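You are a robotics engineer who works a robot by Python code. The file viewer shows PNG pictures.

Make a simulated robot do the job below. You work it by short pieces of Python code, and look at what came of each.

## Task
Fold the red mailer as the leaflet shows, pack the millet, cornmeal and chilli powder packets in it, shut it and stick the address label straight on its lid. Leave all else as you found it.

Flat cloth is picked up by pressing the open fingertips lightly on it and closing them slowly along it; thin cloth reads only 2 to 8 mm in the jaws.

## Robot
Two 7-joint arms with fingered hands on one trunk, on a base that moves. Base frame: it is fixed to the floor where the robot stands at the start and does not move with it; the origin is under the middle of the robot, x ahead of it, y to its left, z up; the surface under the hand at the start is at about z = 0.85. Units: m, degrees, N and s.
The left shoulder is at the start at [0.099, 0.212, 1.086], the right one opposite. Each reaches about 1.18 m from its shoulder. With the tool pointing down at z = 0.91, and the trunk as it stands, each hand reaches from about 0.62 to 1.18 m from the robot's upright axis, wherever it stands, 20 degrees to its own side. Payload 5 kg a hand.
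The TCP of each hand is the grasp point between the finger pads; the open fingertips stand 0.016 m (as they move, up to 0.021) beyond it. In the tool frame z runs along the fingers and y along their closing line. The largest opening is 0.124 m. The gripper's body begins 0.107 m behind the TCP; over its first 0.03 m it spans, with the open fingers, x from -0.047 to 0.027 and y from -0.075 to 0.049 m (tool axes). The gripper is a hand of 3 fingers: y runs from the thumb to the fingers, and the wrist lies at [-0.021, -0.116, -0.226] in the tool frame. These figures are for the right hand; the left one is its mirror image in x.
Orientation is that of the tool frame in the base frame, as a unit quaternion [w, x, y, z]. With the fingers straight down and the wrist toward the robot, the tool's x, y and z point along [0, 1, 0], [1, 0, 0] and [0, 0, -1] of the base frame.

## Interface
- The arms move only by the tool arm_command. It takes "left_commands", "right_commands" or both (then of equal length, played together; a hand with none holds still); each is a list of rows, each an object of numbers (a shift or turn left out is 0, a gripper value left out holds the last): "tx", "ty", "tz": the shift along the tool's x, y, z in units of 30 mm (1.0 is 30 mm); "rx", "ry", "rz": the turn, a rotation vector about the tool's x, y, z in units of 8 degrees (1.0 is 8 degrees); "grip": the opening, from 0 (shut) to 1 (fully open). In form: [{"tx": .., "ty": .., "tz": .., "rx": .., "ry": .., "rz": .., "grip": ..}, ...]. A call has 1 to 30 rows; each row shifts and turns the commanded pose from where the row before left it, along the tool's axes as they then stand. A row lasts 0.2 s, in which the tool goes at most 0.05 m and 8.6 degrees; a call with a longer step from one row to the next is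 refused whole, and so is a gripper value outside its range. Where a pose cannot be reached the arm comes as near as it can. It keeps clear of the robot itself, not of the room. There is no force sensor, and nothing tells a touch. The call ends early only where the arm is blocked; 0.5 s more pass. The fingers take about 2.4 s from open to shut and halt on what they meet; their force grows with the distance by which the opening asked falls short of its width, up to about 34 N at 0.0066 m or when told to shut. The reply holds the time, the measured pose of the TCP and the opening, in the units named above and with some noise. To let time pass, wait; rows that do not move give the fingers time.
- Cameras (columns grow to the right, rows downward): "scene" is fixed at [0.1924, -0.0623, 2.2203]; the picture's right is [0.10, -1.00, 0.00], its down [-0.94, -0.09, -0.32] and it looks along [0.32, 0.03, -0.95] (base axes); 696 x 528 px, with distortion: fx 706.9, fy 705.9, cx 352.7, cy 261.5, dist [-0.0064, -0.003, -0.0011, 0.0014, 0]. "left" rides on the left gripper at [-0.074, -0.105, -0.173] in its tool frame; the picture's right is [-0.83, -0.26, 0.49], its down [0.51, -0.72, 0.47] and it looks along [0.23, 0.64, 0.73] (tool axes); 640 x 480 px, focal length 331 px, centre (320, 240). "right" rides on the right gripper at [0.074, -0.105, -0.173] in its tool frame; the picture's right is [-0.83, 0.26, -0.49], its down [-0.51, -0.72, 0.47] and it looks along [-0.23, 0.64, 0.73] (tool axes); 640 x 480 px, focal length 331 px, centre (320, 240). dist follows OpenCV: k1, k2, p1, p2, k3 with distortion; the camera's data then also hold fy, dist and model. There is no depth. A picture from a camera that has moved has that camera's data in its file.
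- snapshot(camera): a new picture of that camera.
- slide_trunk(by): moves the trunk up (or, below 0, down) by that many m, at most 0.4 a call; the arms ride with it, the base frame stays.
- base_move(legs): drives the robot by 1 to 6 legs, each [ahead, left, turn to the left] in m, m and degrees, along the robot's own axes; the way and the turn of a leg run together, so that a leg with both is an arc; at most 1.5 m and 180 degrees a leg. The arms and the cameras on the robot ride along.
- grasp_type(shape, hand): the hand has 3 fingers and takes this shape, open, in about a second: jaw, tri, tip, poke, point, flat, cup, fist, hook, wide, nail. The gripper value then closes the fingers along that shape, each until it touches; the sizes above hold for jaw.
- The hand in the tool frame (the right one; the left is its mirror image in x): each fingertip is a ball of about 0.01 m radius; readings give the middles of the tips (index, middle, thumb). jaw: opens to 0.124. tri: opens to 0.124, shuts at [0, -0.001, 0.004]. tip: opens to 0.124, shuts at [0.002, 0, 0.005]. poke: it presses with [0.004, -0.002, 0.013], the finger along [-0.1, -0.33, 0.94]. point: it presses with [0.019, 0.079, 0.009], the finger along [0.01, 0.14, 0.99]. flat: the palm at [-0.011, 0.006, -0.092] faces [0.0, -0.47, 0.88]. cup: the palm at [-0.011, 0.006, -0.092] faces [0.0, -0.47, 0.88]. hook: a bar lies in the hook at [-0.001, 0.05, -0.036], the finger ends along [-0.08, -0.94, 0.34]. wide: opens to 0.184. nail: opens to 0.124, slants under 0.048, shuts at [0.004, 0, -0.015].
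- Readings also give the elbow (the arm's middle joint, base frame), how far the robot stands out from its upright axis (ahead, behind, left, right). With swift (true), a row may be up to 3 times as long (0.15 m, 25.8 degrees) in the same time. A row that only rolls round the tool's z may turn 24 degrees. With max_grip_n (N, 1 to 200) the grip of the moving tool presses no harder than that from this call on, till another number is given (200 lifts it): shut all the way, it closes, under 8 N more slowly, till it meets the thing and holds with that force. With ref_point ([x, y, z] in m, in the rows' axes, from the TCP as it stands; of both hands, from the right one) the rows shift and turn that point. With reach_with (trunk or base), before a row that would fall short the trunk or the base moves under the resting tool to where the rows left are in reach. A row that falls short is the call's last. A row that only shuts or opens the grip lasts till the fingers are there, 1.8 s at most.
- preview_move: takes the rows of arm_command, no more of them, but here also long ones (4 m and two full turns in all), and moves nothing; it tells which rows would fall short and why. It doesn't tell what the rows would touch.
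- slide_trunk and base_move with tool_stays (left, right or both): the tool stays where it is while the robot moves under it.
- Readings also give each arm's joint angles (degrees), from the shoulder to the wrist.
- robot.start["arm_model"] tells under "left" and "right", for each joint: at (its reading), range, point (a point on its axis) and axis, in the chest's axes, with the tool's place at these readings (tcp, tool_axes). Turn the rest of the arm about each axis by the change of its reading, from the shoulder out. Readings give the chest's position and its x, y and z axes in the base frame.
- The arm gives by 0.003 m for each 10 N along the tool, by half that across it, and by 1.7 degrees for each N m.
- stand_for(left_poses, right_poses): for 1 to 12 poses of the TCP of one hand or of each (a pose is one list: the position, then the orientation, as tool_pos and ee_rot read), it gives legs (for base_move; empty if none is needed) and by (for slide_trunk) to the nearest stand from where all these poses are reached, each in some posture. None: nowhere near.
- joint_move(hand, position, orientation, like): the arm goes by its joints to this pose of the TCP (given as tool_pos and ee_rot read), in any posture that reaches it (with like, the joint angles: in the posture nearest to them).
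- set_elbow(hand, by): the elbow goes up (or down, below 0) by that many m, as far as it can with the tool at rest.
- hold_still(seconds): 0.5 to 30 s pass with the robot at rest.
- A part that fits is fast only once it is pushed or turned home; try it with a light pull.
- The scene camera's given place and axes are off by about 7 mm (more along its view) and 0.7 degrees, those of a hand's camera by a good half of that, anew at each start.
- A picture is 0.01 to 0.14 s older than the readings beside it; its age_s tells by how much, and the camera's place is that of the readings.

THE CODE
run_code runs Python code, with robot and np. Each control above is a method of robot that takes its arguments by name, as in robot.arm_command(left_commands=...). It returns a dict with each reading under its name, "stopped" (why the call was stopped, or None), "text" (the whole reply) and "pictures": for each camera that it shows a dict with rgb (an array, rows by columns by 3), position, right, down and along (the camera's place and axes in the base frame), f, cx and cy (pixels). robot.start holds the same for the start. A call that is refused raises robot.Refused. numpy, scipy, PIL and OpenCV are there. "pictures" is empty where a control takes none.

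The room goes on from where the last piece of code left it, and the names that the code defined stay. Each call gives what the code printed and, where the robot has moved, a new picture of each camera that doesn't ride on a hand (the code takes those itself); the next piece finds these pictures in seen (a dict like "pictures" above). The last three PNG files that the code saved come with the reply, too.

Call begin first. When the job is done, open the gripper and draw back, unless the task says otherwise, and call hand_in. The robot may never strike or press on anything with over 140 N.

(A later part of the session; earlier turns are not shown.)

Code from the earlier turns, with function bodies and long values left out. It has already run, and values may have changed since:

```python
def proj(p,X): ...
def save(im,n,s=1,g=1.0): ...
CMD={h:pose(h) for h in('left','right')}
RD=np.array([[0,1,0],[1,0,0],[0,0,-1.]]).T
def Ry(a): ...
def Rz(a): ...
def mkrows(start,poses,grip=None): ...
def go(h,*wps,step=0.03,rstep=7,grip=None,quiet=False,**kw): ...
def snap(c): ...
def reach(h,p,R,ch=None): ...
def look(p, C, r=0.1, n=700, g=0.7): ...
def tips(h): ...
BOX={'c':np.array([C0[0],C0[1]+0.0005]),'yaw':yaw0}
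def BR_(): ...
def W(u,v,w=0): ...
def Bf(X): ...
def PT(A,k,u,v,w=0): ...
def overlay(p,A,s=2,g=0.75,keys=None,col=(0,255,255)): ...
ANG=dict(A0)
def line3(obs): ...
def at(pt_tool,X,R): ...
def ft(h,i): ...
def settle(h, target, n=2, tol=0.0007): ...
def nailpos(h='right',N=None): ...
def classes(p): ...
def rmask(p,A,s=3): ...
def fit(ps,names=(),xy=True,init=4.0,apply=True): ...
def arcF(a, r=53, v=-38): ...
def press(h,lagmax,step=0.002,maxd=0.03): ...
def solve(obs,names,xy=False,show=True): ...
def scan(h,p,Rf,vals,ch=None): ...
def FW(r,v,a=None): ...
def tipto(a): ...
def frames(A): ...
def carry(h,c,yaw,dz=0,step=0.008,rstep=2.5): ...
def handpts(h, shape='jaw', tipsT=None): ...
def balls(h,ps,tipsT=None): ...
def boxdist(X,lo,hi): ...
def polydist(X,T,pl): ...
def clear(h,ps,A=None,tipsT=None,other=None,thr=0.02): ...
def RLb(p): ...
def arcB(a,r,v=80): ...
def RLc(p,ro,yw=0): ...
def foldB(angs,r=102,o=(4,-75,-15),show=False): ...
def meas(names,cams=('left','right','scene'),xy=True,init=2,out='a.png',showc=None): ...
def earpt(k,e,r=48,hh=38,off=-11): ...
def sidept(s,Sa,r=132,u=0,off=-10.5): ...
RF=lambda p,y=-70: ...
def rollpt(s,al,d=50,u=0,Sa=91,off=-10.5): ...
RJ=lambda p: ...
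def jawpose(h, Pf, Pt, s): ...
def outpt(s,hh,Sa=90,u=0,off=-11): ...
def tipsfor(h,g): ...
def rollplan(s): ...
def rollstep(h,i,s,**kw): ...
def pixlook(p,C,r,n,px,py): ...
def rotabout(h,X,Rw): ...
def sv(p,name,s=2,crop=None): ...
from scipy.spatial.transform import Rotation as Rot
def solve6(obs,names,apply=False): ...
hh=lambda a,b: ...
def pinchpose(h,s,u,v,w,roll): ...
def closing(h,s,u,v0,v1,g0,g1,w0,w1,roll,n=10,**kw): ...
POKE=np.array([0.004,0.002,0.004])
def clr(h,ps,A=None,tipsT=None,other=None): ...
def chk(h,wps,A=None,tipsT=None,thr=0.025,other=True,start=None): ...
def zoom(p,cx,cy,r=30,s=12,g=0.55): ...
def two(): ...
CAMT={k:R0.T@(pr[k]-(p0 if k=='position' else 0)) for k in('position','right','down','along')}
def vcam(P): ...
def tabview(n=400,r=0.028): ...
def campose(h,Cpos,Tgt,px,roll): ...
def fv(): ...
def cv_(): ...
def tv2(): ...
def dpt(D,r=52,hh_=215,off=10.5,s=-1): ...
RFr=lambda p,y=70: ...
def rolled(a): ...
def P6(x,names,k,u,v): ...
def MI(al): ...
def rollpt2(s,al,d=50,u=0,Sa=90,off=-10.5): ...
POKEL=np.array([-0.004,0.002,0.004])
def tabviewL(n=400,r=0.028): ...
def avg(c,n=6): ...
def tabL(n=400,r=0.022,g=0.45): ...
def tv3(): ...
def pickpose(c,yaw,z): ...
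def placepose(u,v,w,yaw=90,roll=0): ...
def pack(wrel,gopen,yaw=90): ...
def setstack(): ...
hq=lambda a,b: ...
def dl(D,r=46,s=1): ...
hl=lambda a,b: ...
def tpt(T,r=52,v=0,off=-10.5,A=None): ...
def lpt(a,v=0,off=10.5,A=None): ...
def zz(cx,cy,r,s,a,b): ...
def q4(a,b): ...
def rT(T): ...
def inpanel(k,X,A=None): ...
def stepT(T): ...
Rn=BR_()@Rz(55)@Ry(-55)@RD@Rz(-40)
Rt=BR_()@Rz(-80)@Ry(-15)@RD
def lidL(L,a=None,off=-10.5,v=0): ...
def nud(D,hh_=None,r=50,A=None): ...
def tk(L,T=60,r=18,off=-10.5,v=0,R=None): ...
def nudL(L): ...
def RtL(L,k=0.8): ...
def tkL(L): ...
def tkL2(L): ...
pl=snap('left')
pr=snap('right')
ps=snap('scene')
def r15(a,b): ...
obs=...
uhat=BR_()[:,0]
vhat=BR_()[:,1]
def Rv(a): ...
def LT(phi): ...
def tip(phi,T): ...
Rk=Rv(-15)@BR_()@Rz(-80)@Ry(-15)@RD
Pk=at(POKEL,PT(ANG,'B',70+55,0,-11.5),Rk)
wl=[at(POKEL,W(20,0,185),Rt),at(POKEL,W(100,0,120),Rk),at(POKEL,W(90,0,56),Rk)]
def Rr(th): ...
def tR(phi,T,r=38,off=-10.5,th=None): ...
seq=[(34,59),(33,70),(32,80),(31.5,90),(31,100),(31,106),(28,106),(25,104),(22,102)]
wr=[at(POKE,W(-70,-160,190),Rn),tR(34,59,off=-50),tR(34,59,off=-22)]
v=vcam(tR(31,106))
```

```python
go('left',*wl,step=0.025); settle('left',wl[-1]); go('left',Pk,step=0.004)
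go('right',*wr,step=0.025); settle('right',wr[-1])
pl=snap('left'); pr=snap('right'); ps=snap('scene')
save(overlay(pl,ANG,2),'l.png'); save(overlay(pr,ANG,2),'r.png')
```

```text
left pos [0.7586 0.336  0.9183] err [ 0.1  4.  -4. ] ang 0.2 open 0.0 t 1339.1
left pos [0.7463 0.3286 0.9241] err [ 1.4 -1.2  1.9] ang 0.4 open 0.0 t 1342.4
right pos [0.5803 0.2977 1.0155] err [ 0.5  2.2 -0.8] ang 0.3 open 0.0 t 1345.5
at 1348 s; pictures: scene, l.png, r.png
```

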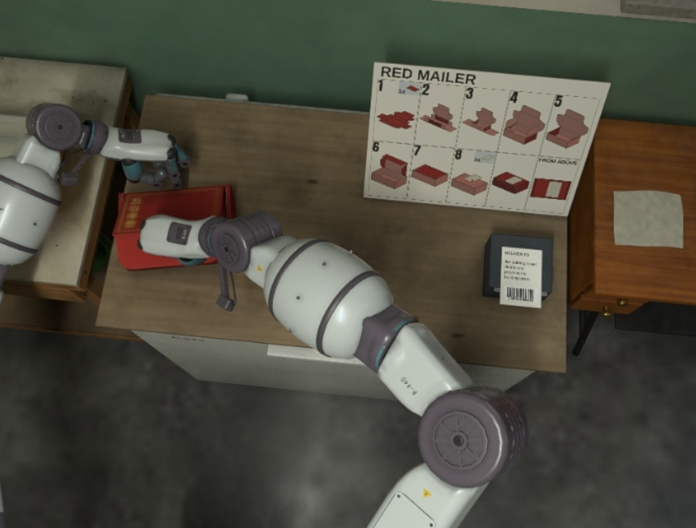

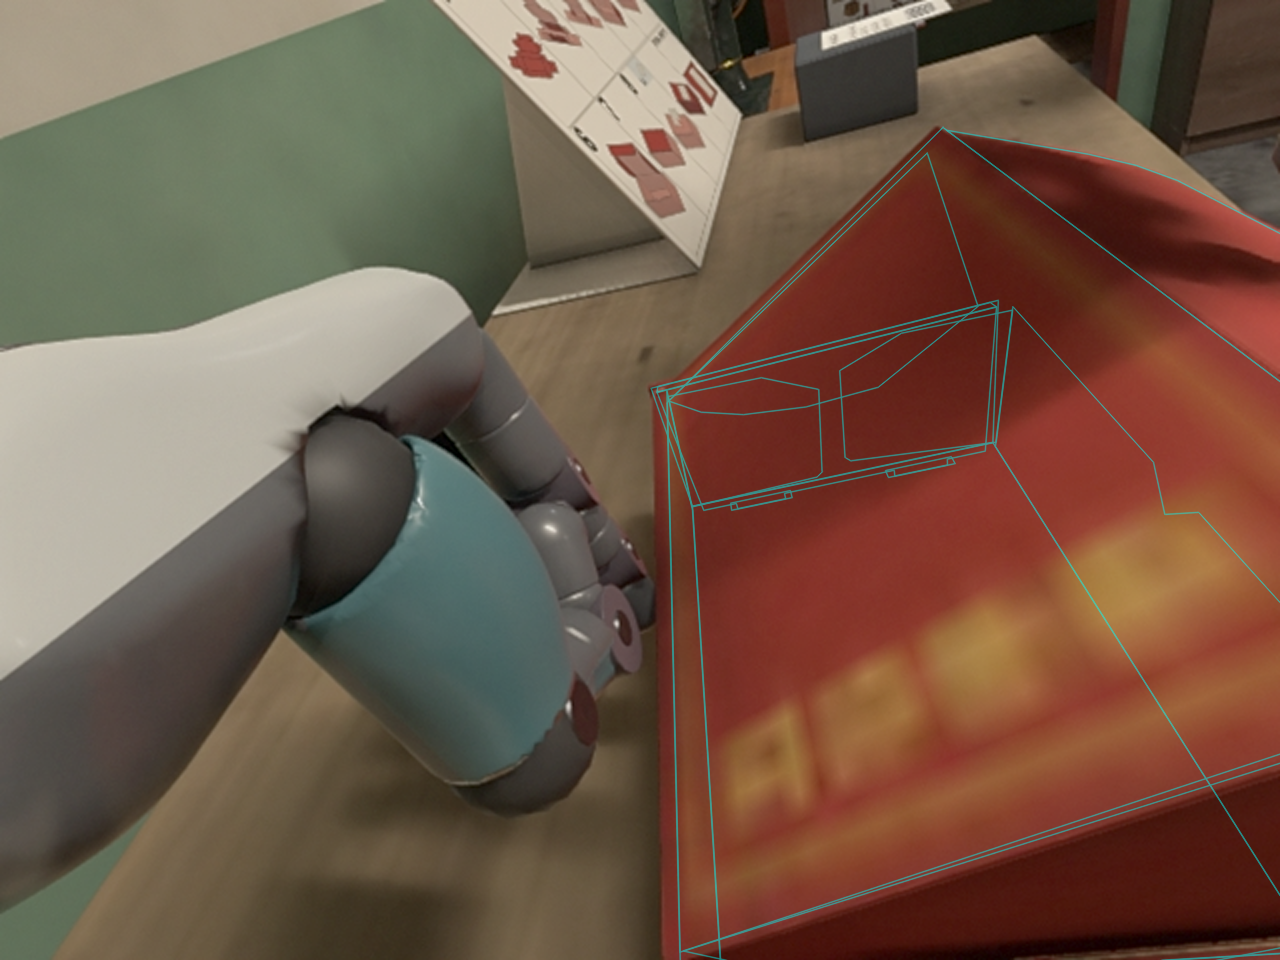

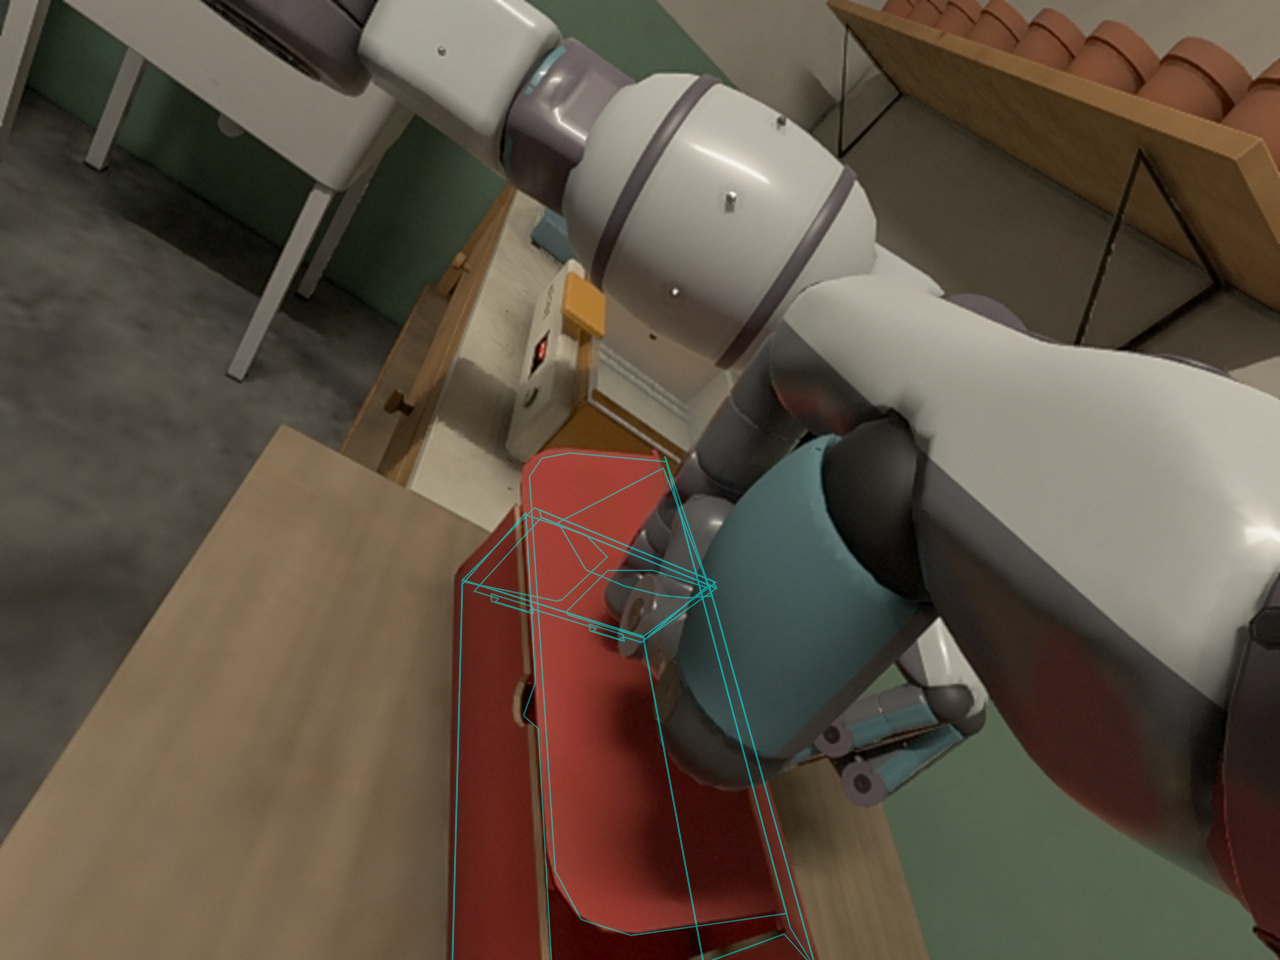

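```python
BOX['c']=BOX['c']-uhat[:2]*0.002
go('right',tR(34,59,off=-14),tR(34,59),tR(33.5,65),tR(33,70),tR(32.5,75),tR(32,80),tR(32,85),tR(31.5,90),step=0.004,rstep=3)
ANG['L']=LT(31.5); ANG['T']=90
pl=snap('left'); pr=snap('right'); ps=snap('scene')
save(overlay(pl,ANG,2,keys=['L','T','F','base']),'l.png'); save(overlay(pr,ANG,2,keys=['L','T','F','base']),'r.png')
```

```text
right pos [0.587  0.2955 0.9841] err [-0.9 -1.3  2.8] ang 0.5 open 0.0 t 1351.3
at 1351 s; pictures: scene, l.png, r.png
```

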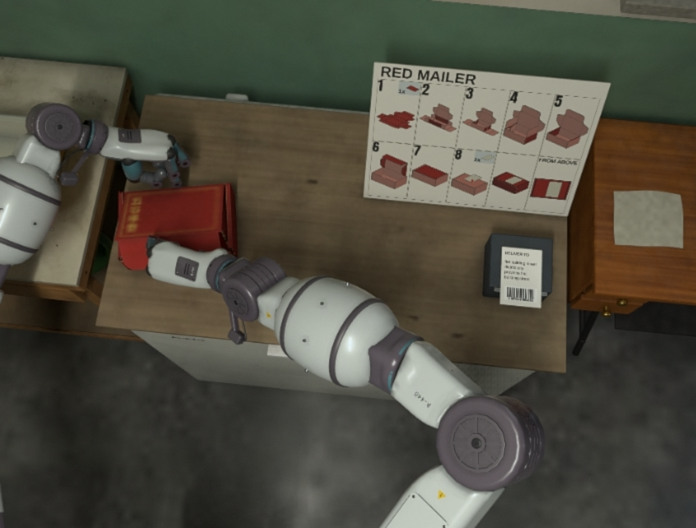

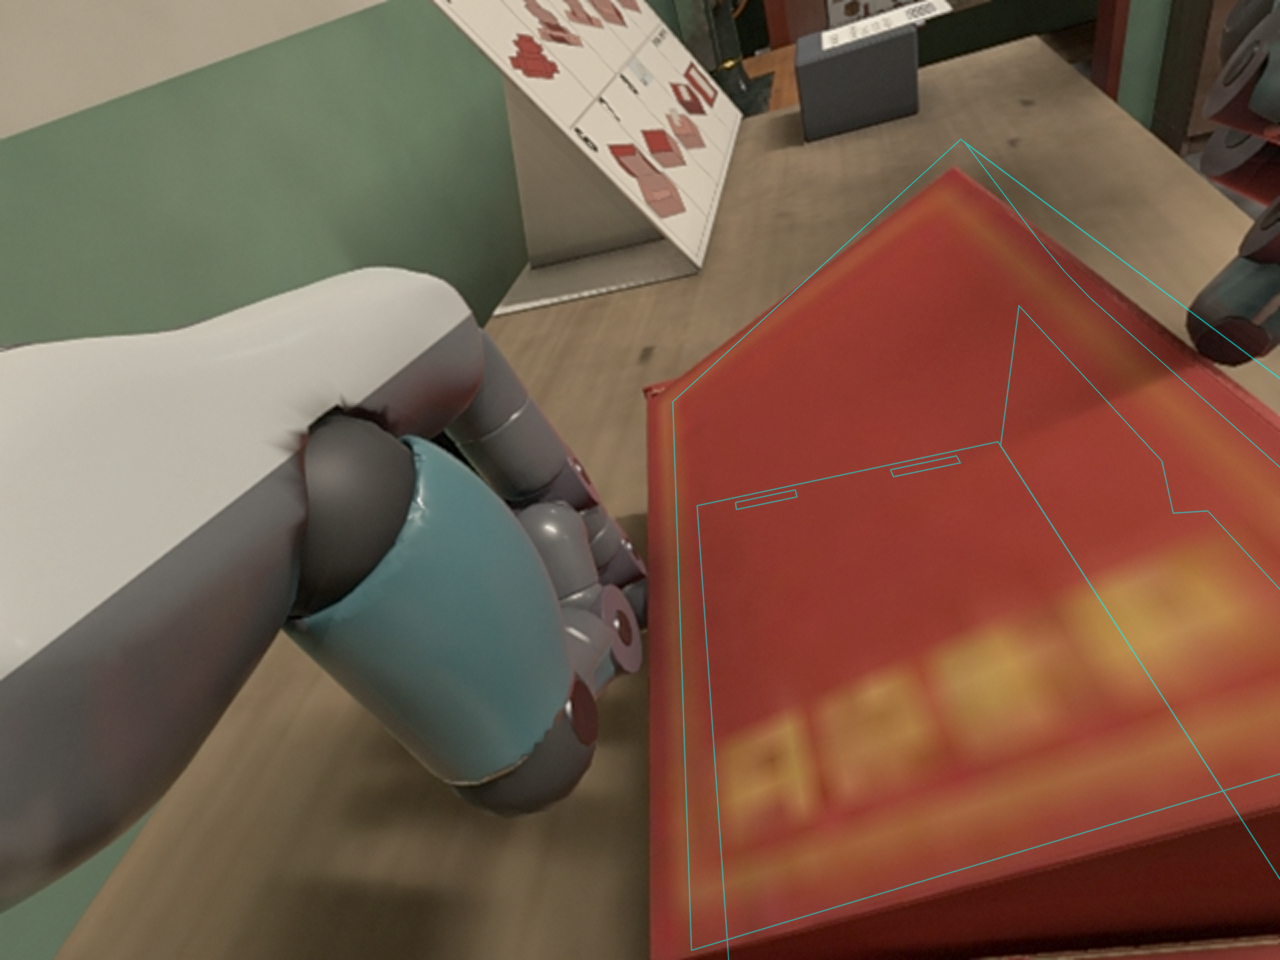

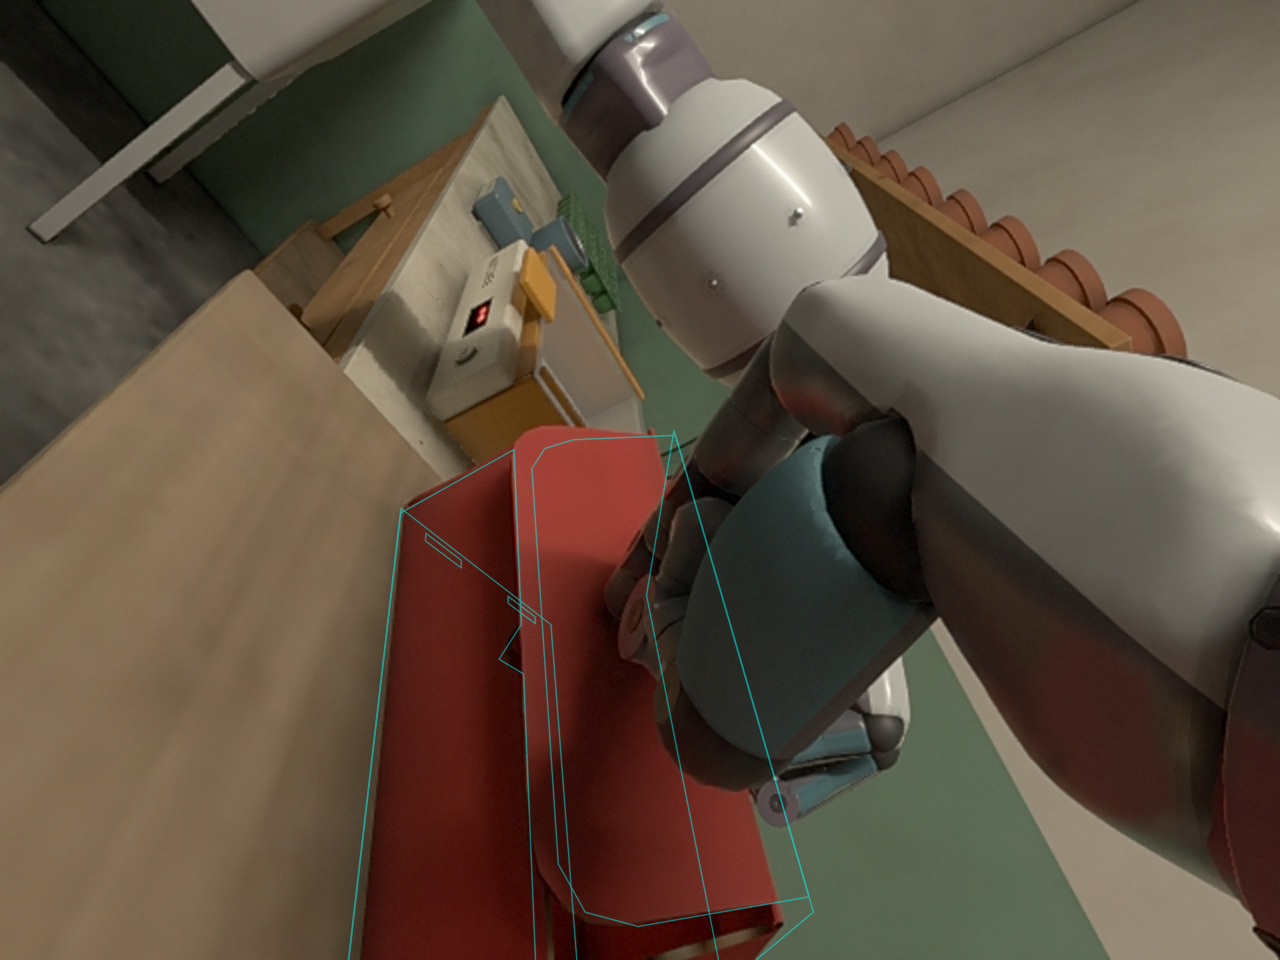

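```python
obs=[(pl,'L',(273.5,-95.5,-1),hh(953,169)),(pl,'Sr',(70,-179,-1),hh(644,389)),(pr,'L',(273.5,-95.5,-1),hh(781,925)),(pr,'L',(273.5,95.5,-1),hh(654,430)),(pr,'T',(333.5,86.5,-1),hh(525,432)),(pr,'T',(339,-75,-1),hh(536,865)),(pr,'T',(320,-92,-1),hh(615,925)),(pr,'base',(-70,107.5,-1),hh(405,505)),(pl,'L',(141,95.5,-1),hh(655,975))]
solve(obs[:-1],['B','L','T'],xy=True)
print('phi',180-ANG['B']-ANG['L'],'right tip in tuck',inpanel('T',tips('right')[0])-[273.5,0,0],'left tip in B',inpanel('B',tips('left')[0])-[70,0,0],'tuck tip',Bf(PT(ANG,'T',339,0,0)))
save(overlay(pl,ANG,2,keys=['L','T','F','base','Sr','Sl']),'l.png'); save(overlay(pr,ANG,2,keys=['L','T','F','base']),'r.png')
```

```text
{'B': 93.9, 'L': 59.5, 'T': 72.3} [0.6669 0.3148] 10.3 res [ 0.5  0.2  0.   1.6  1.3 -2.   0.2  2.6 -0.7 -0.  -0.7 -2.  -0.   2.2 -2.6  2.6]
phi 26.592854368780188 right tip in tuck [ 30.8  -0.3 -11.3] left tip in B [ 57.5  -3.6 -10.3] tuck tip [-99.0952  -0.      83.261 ]
at 1351 s; pictures: l.png, r.png
```

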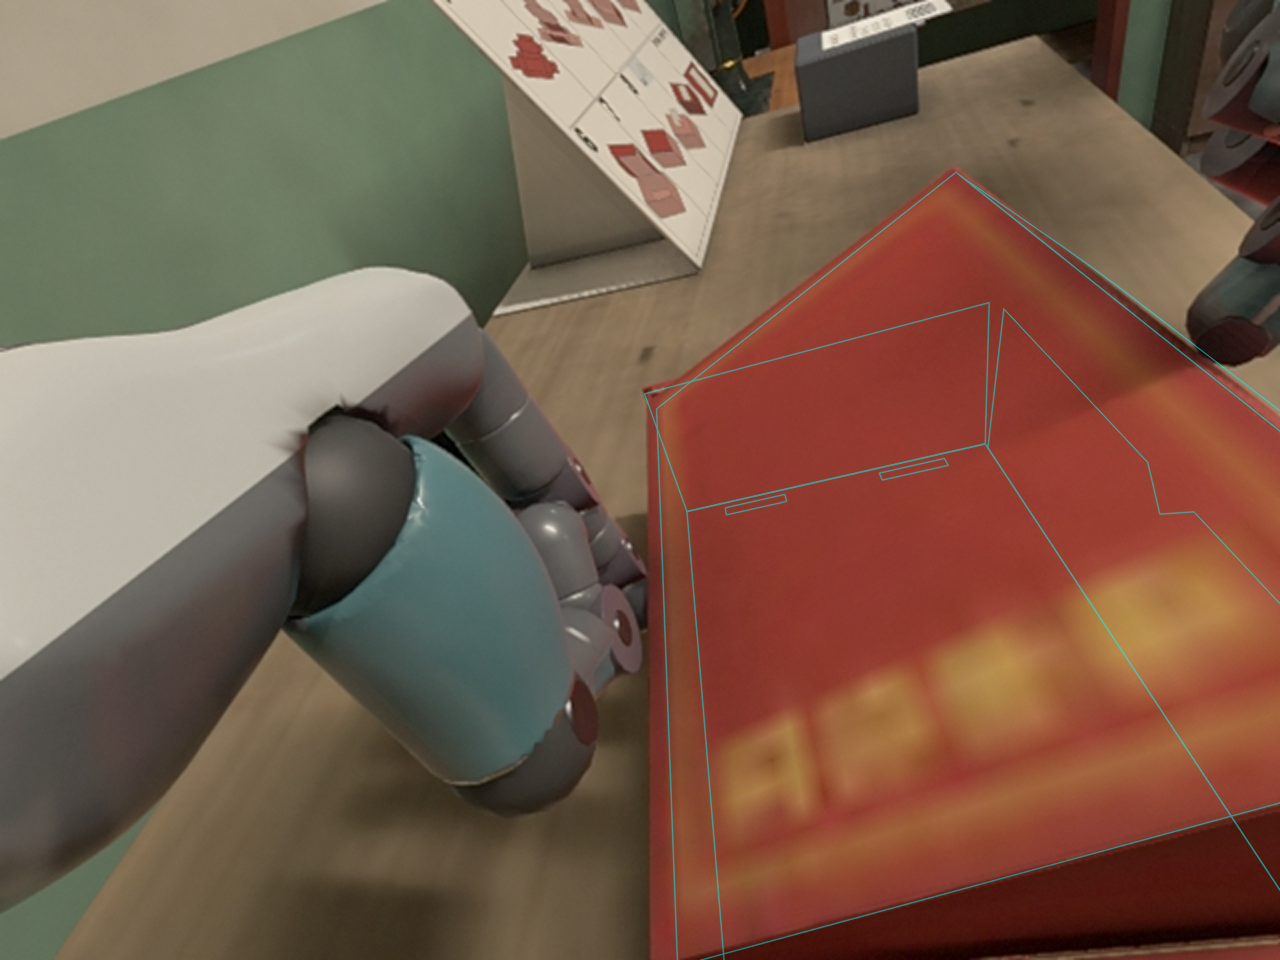

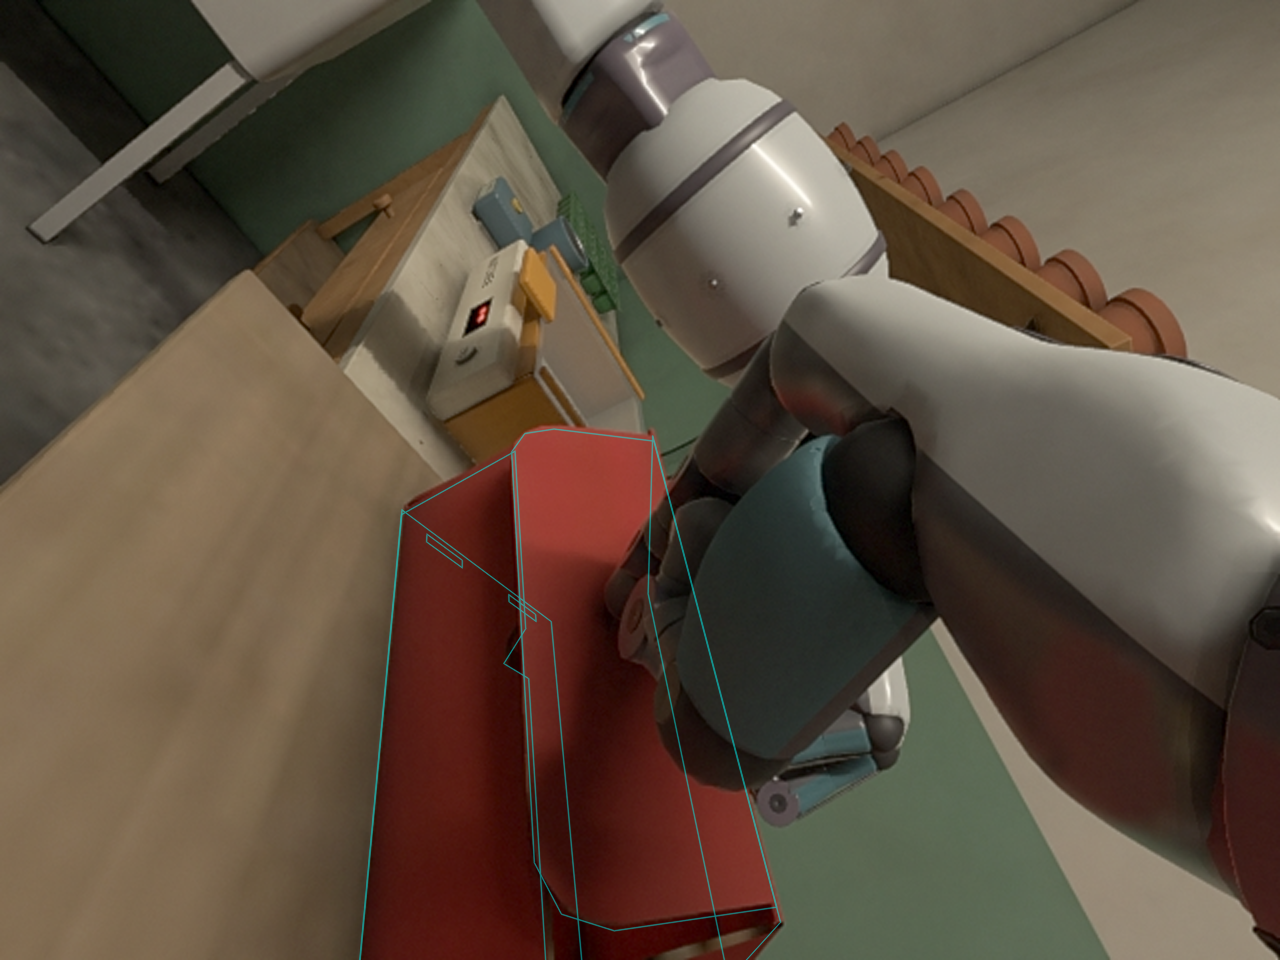

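```python
uhat=BR_()[:,0]; vhat=BR_()[:,1]
X0=tips('right')[0]; dcmd=(CMD['right'][0]+CMD['right'][1]@np.array(POKE))-tpt(ANG['T'],r=30.8,off=-11.3,v=-0.3)
print(dcmd*1000)
R0=CMD['right'][1]; e0=ANG['T']-(180-ANG['B']-ANG['L'])
def tR2(phi,T,r=30.8,off=-11.0,k=0.7):
    return at(POKE,tpt(T,r=r,v=-0.3,off=off,A={'L':LT(phi)})+dcmd,Rv(k*(T-phi-e0))@R0)
for s in ((27.5,80),(30,92),(31,106),(25,104),(20,101)):
    P=tR2(*s); print(s,tip(*s),Bf(P[0]+P[1]@np.array(POKE)).round(),reach('right',*P)[1:],clear('right',P,{'L':LT(s[0]),'T':s[1]},thr=0.03))
go('right',tR2(27,76),tR2(27.5,80),tR2(28.3,84),tR2(29.2,88),tR2(30,92),step=0.003,rstep=3)
ANG['L']=LT(30); ANG['T']=92
pl=snap('left'); pr=snap('right')
save(overlay(pl,ANG,2,keys=['L','T','F','base']),'l.png'); save(overlay(pr,ANG,2,keys=['L','T','F','base']),'r.png')
```

```text
[ 1.2024  1.1898 -2.9958]
(27.5, 80) [-92.3  80. ] [-78.   1. 111.] (np.float64(0.0002), np.float64(14.4)) T:-2(index2) L:23(index2)
(30, 92) [-80.4  79.2] [-72.   1. 112.] (np.float64(0.0002), np.float64(17.6)) T:-1(index2) L:24(index2)
(31, 106) [-65.4  75.8] [-66.   1. 109.] (np.float64(0.0002), np.float64(24.7)) T:-1(index2) L:24(index2)
(25, 104) [-67.5  62.5] [-70.   1.  96.] (np.float64(0.0002), np.float64(28.3)) T:-1(index2) F:18(index2) L:24(index2)
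(20, 101) [-69.6  51.5] [-74.   1.  84.] (np.float64(0.0002), np.float64(28.5)) T:-1(index2) F:8(index2) L:24(index2)
right pos [0.5942 0.2967 0.9816] err [-1.9 -1.6  1.2] ang 0.4 open 0.0 t 1352.8
at 1353 s; pictures: scene, l.png, r.png
```

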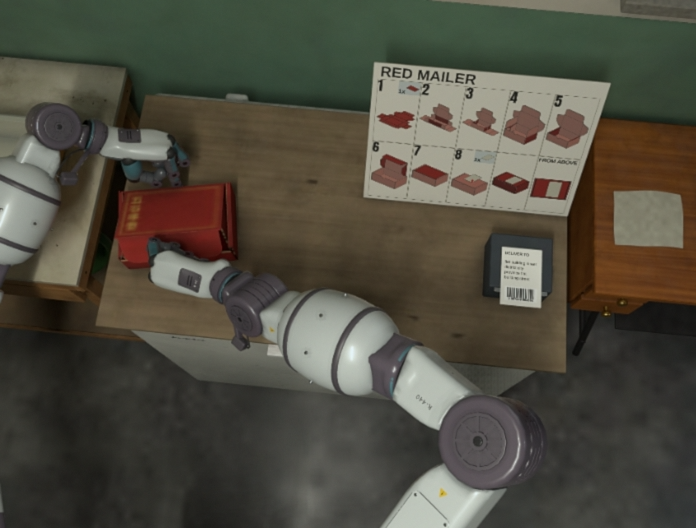

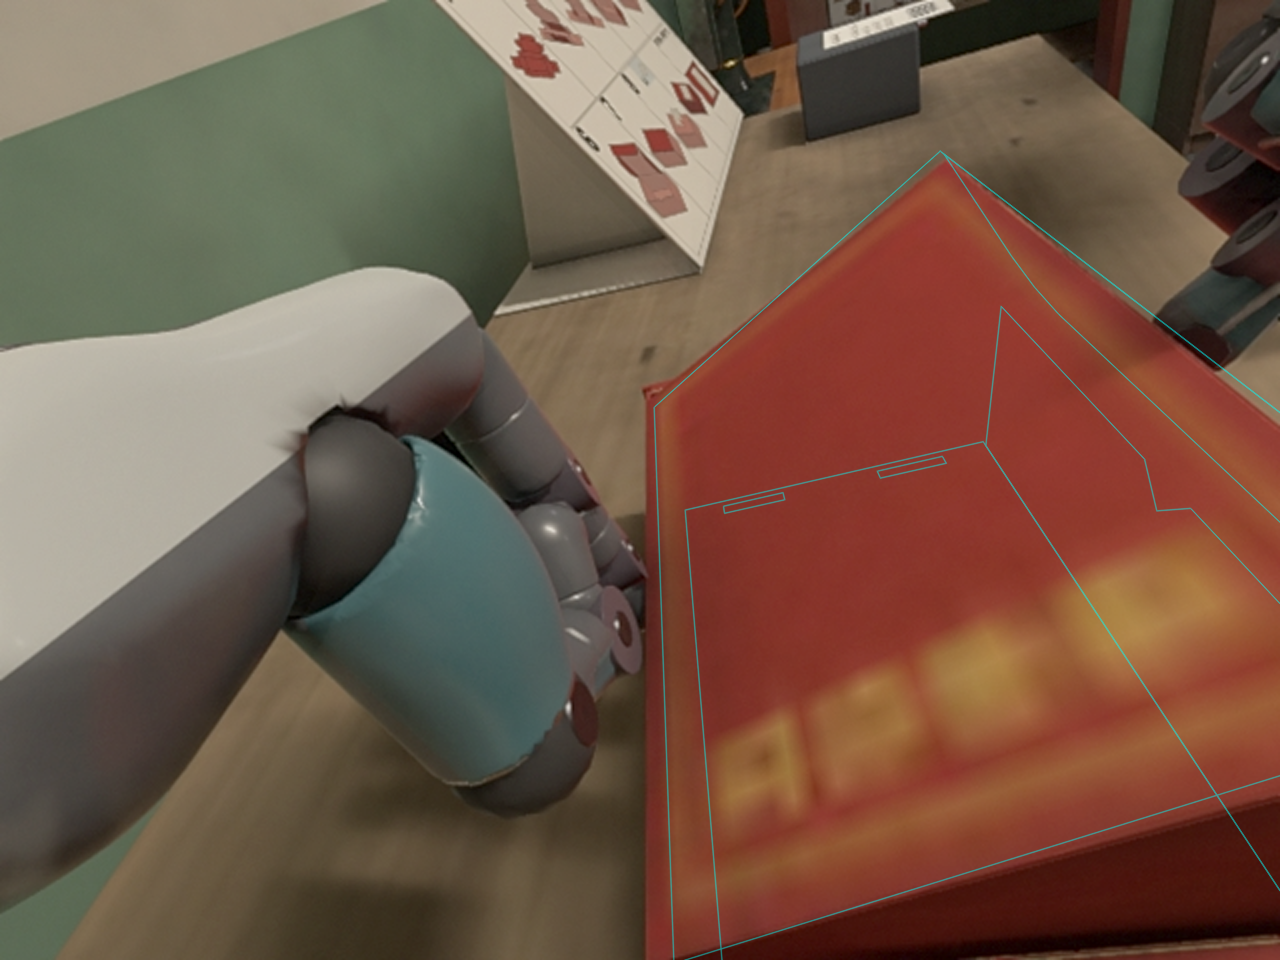

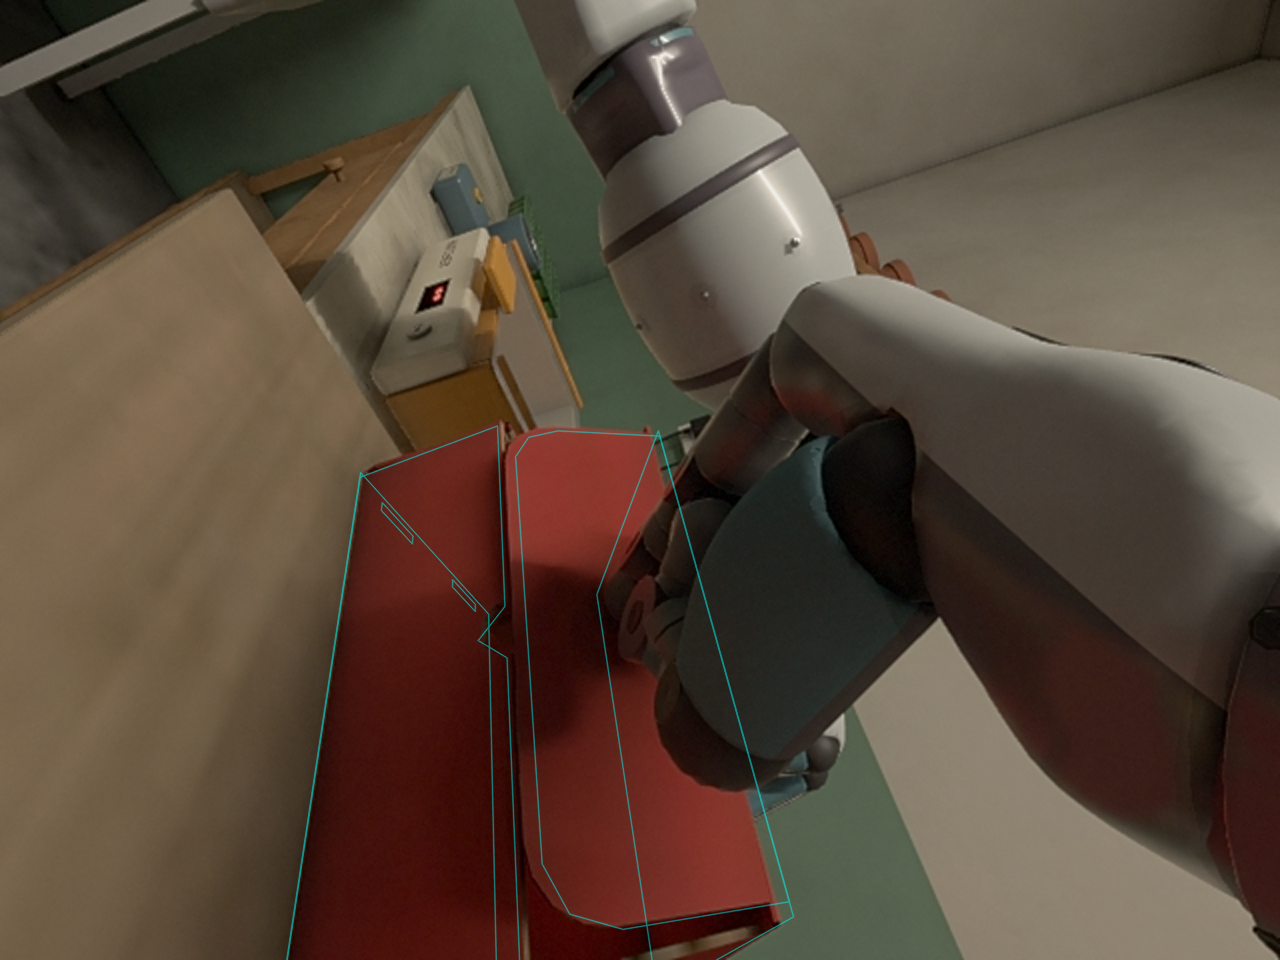

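```python
obs=[(pl,'L',(273.5,-95.5,-1),hh(945,160)),(pl,'Sr',(70,-179,-1),hh(642,388)),(pr,'L',(273.5,-95.5,-1),hh(780,922)),(pr,'L',(273.5,95.5,-1),hh(649,428)),(pr,'T',(333.5,86.5,-1),hh(517,436)),(pr,'T',(339,-75,-1),hh(526,865)),(pr,'T',(320,-92,-1),hh(606,927)),(pr,'base',(-70,107.5,-1),hh(364,472)),(pr,'F',(-139.5,104.5,-1),hh(501,424))]
solve(obs,['B','L','T'],xy=True)
print('phi',180-ANG['B']-ANG['L'],'right tip in tuck',inpanel('T',tips('right')[0])-[273.5,0,0],'left tip in B',inpanel('B',tips('left')[0])-[70,0,0],'tuck tip',Bf(PT(ANG,'T',339,0,0)))
save(look(pr,W(-75,-80,78),0.05,800,0.6),'a.png'); save(look(pr,W(-75,80,78),0.05,800,0.6),'b.png')
```

```text
{'B': 94.0, 'L': 58.1, 'T': 89.3} [0.6677 0.3147] 10.0 res [ 0.1 -0.2 -0.3  0.9  0.3 -1.8  0.9  1.8  0.1 -0.2 -0.8 -0.9 -0.2  1.4 -2.1  1.2 -1.9  0.9]
phi 27.947986926430204 right tip in tuck [ 29.7  -0.9 -12. ] left tip in B [ 56.9  -2.4 -10.4] tuck tip [-83.4038  -0.      75.4609]
at 1353 s; pictures: a.png, b.png
```

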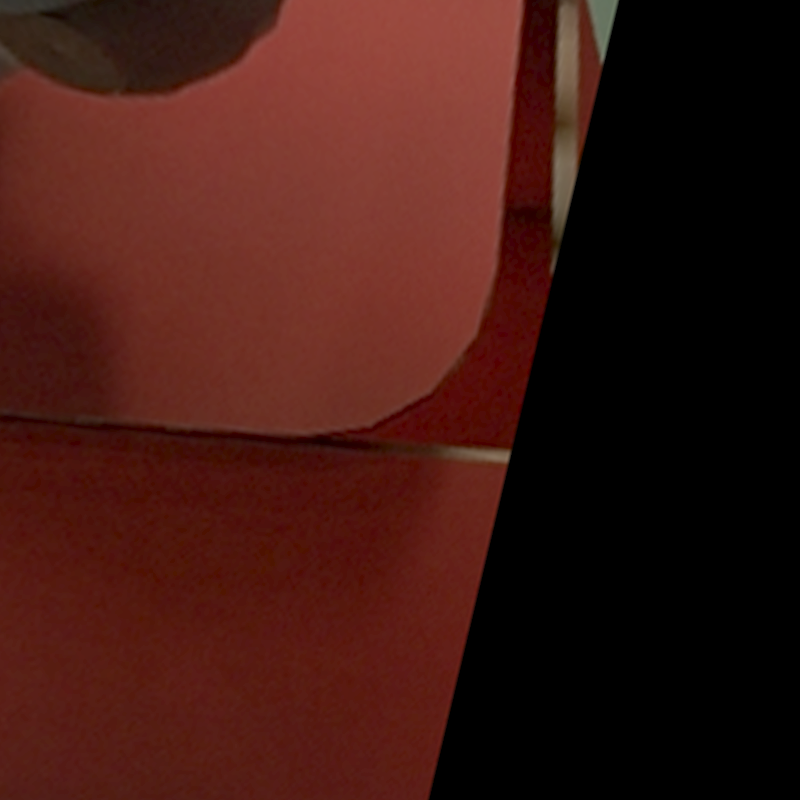

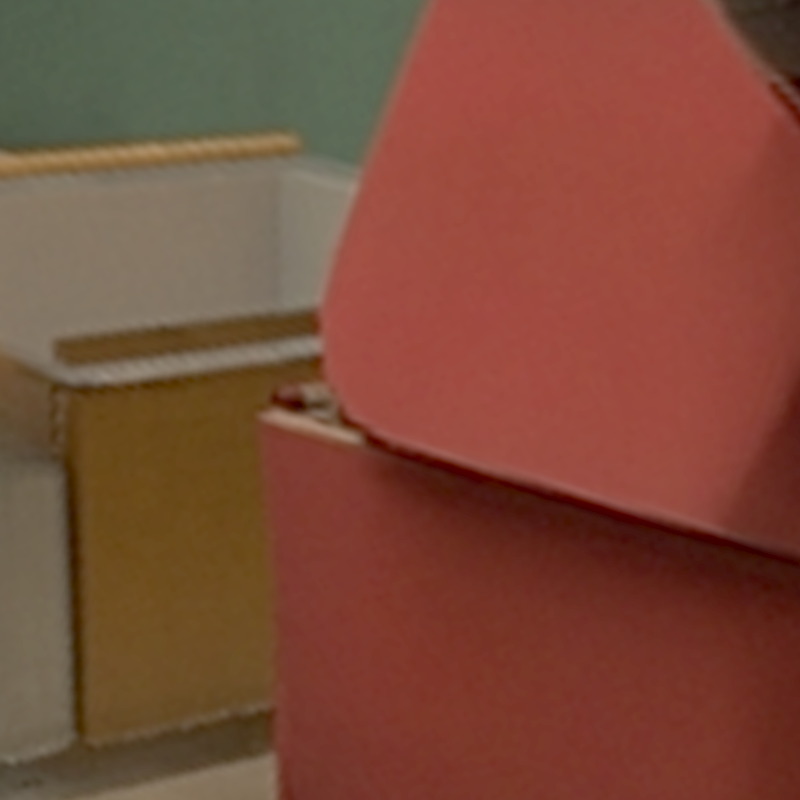

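```python
def anchor():
    global dcmd,R0,e0,rr0,off0,v0
    q=inpanel('T',tips('right')[0]); rr0=q[0]-273.5; v0=q[1]; off0=q[2]
    dcmd=(CMD['right'][0]+CMD['right'][1]@np.array(POKE))-tpt(ANG['T'],r=rr0,off=off0,v=v0)
    R0=CMD['right'][1]; e0=ANG['T']-(180-ANG['B']-ANG['L'])
def tR2(phi,T,k=0.7):
    return at(POKE,tpt(T,r=rr0,v=v0,off=off0,A={'L':LT(phi)})+dcmd,Rv(k*(T-phi-e0))@R0)
anchor()
go('right',tR2(29,92),tR2(30,95),tR2(30.8,98),tR2(31.3,101),tR2(31.3,104),step=0.003,rstep=3)
ANG['L']=LT(31); ANG['T']=103
pl=snap('left'); pr=snap('right')
save(overlay(pl,ANG,2,keys=['L','T','F','base']),'l.png'); save(overlay(pr,ANG,2,keys=['L','T','F','base']),'r.png')
save(np.hstack([look(pr,W(-75,80,78),0.04,600,0.6),look(pr,W(-75,-70,78),0.04,600,0.6)]),'b.png')
```

```text
right pos [0.6005 0.2991 0.9852] err [-3.2 -0.6  2.7] ang 0.5 open 0.0 t 1354.4
at 1354 s; pictures: scene, l.png, r.png, b.png
```

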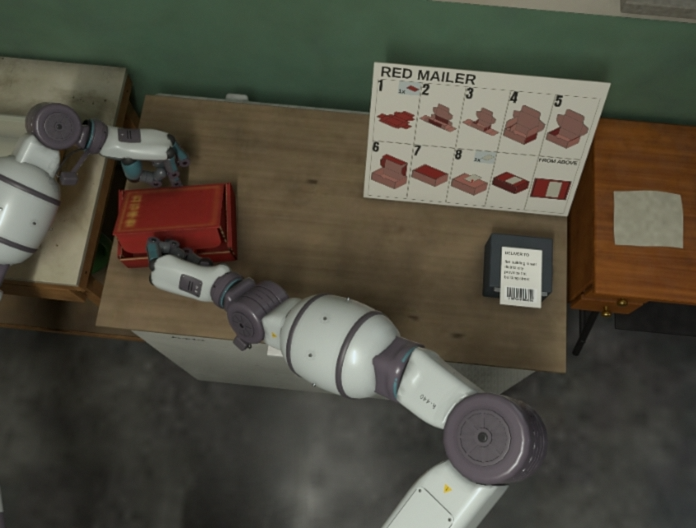

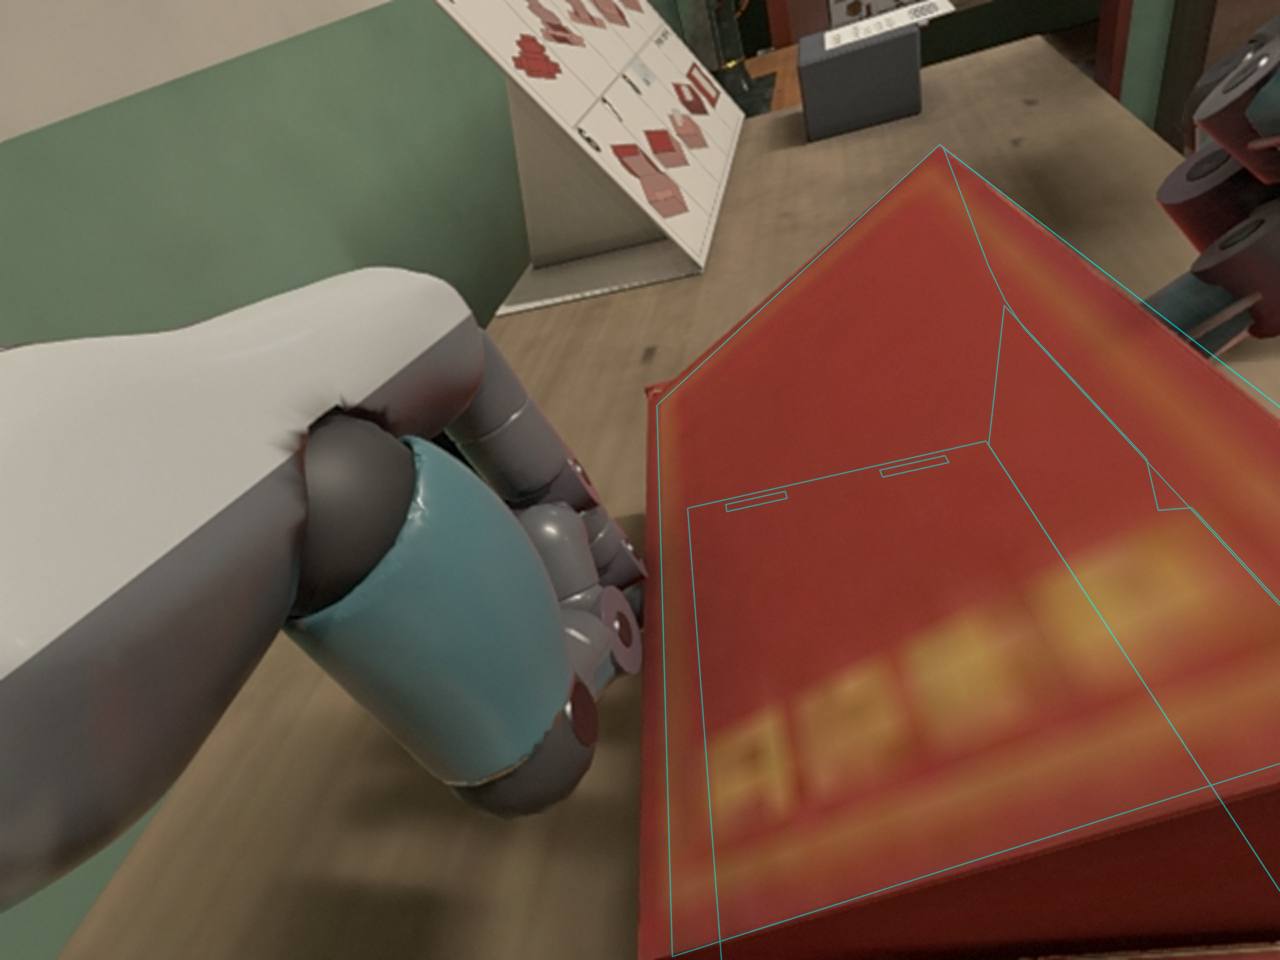

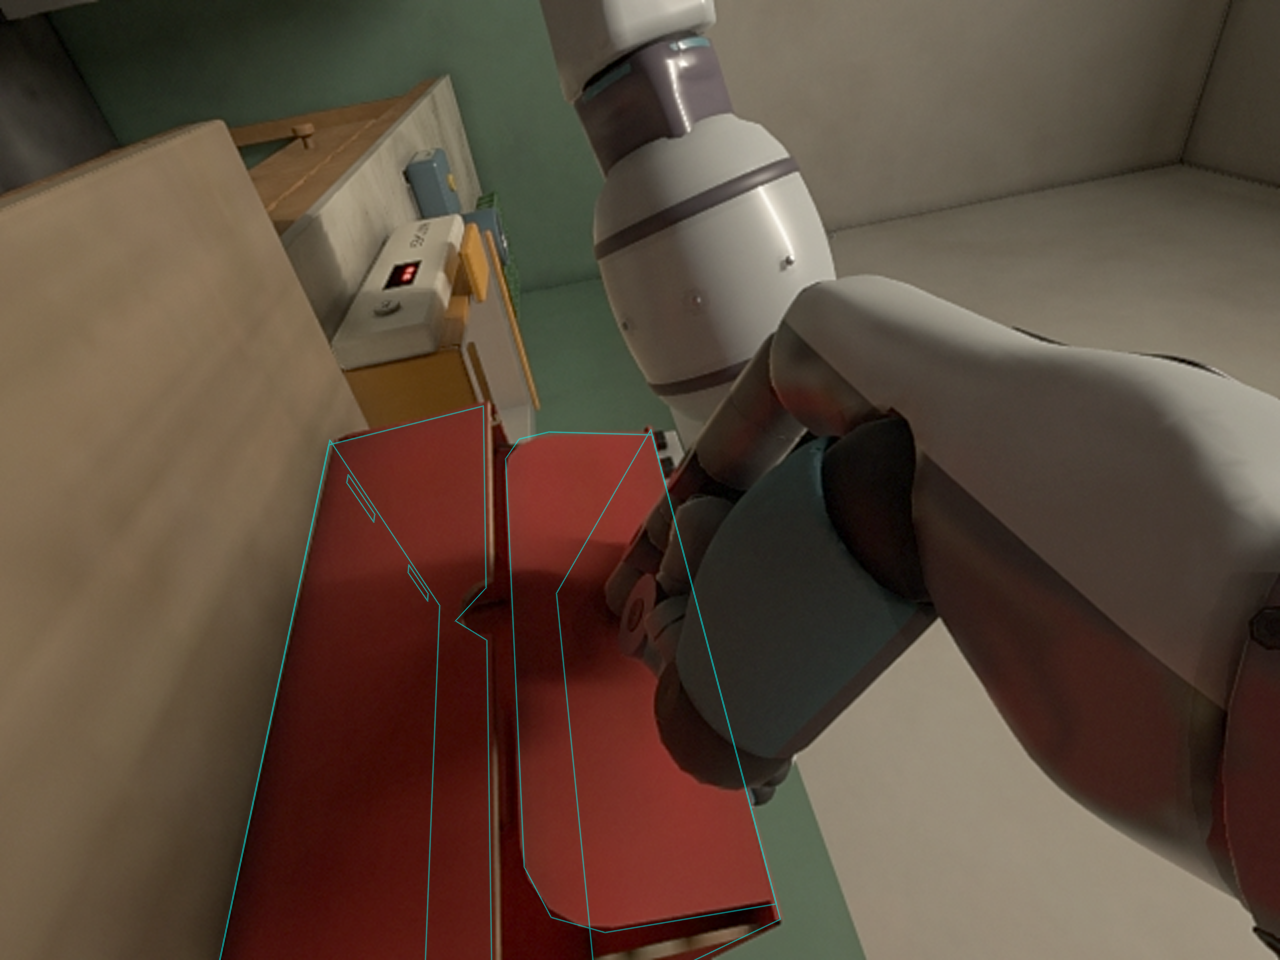

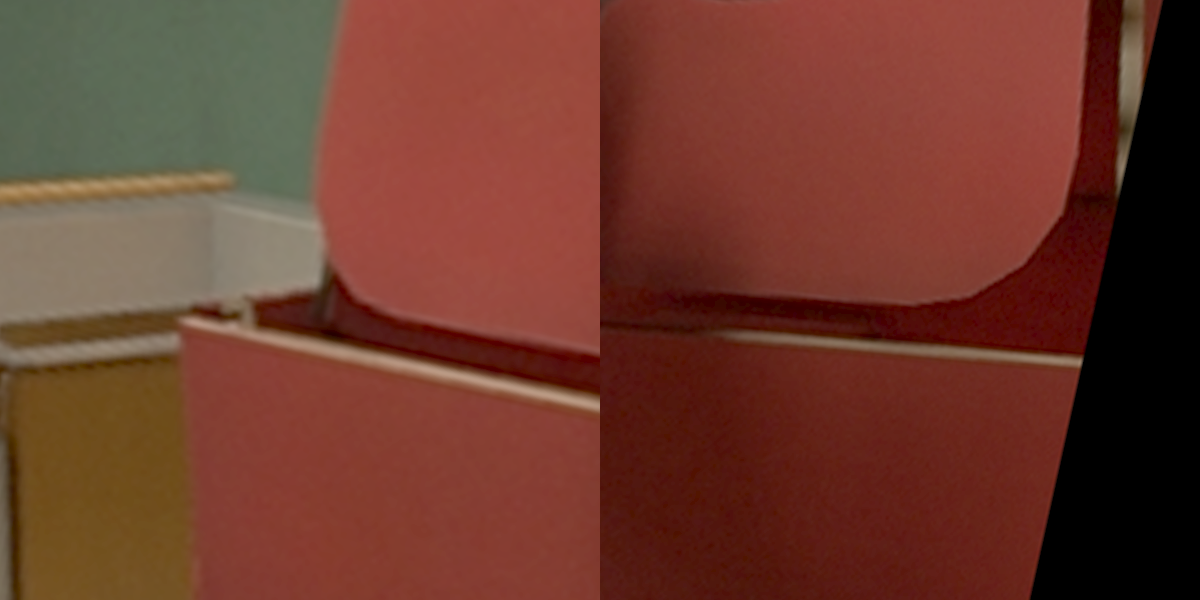

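```python
go('right',tR2(30,104.3),tR2(28.5,104.5),tR2(27,104.5),tR2(25,104),step=0.003,rstep=3)
ANG['L']=LT(25); ANG['T']=103
pl=snap('left'); pr=snap('right')
save(overlay(pr,ANG,2,keys=['L','T','F','base']),'r.png')
save(np.hstack([look(pr,W(-75,80,78),0.04,600,0.6),look(pr,W(-75,-70,78),0.04,600,0.6)]),'b.png')
```

```text
right pos [0.5961 0.2984 0.9698] err [-3.3 -0.5  2.3] ang 0.5 open 0.0 t 1356.5
at 1357 s; pictures: scene, r.png, b.png
```

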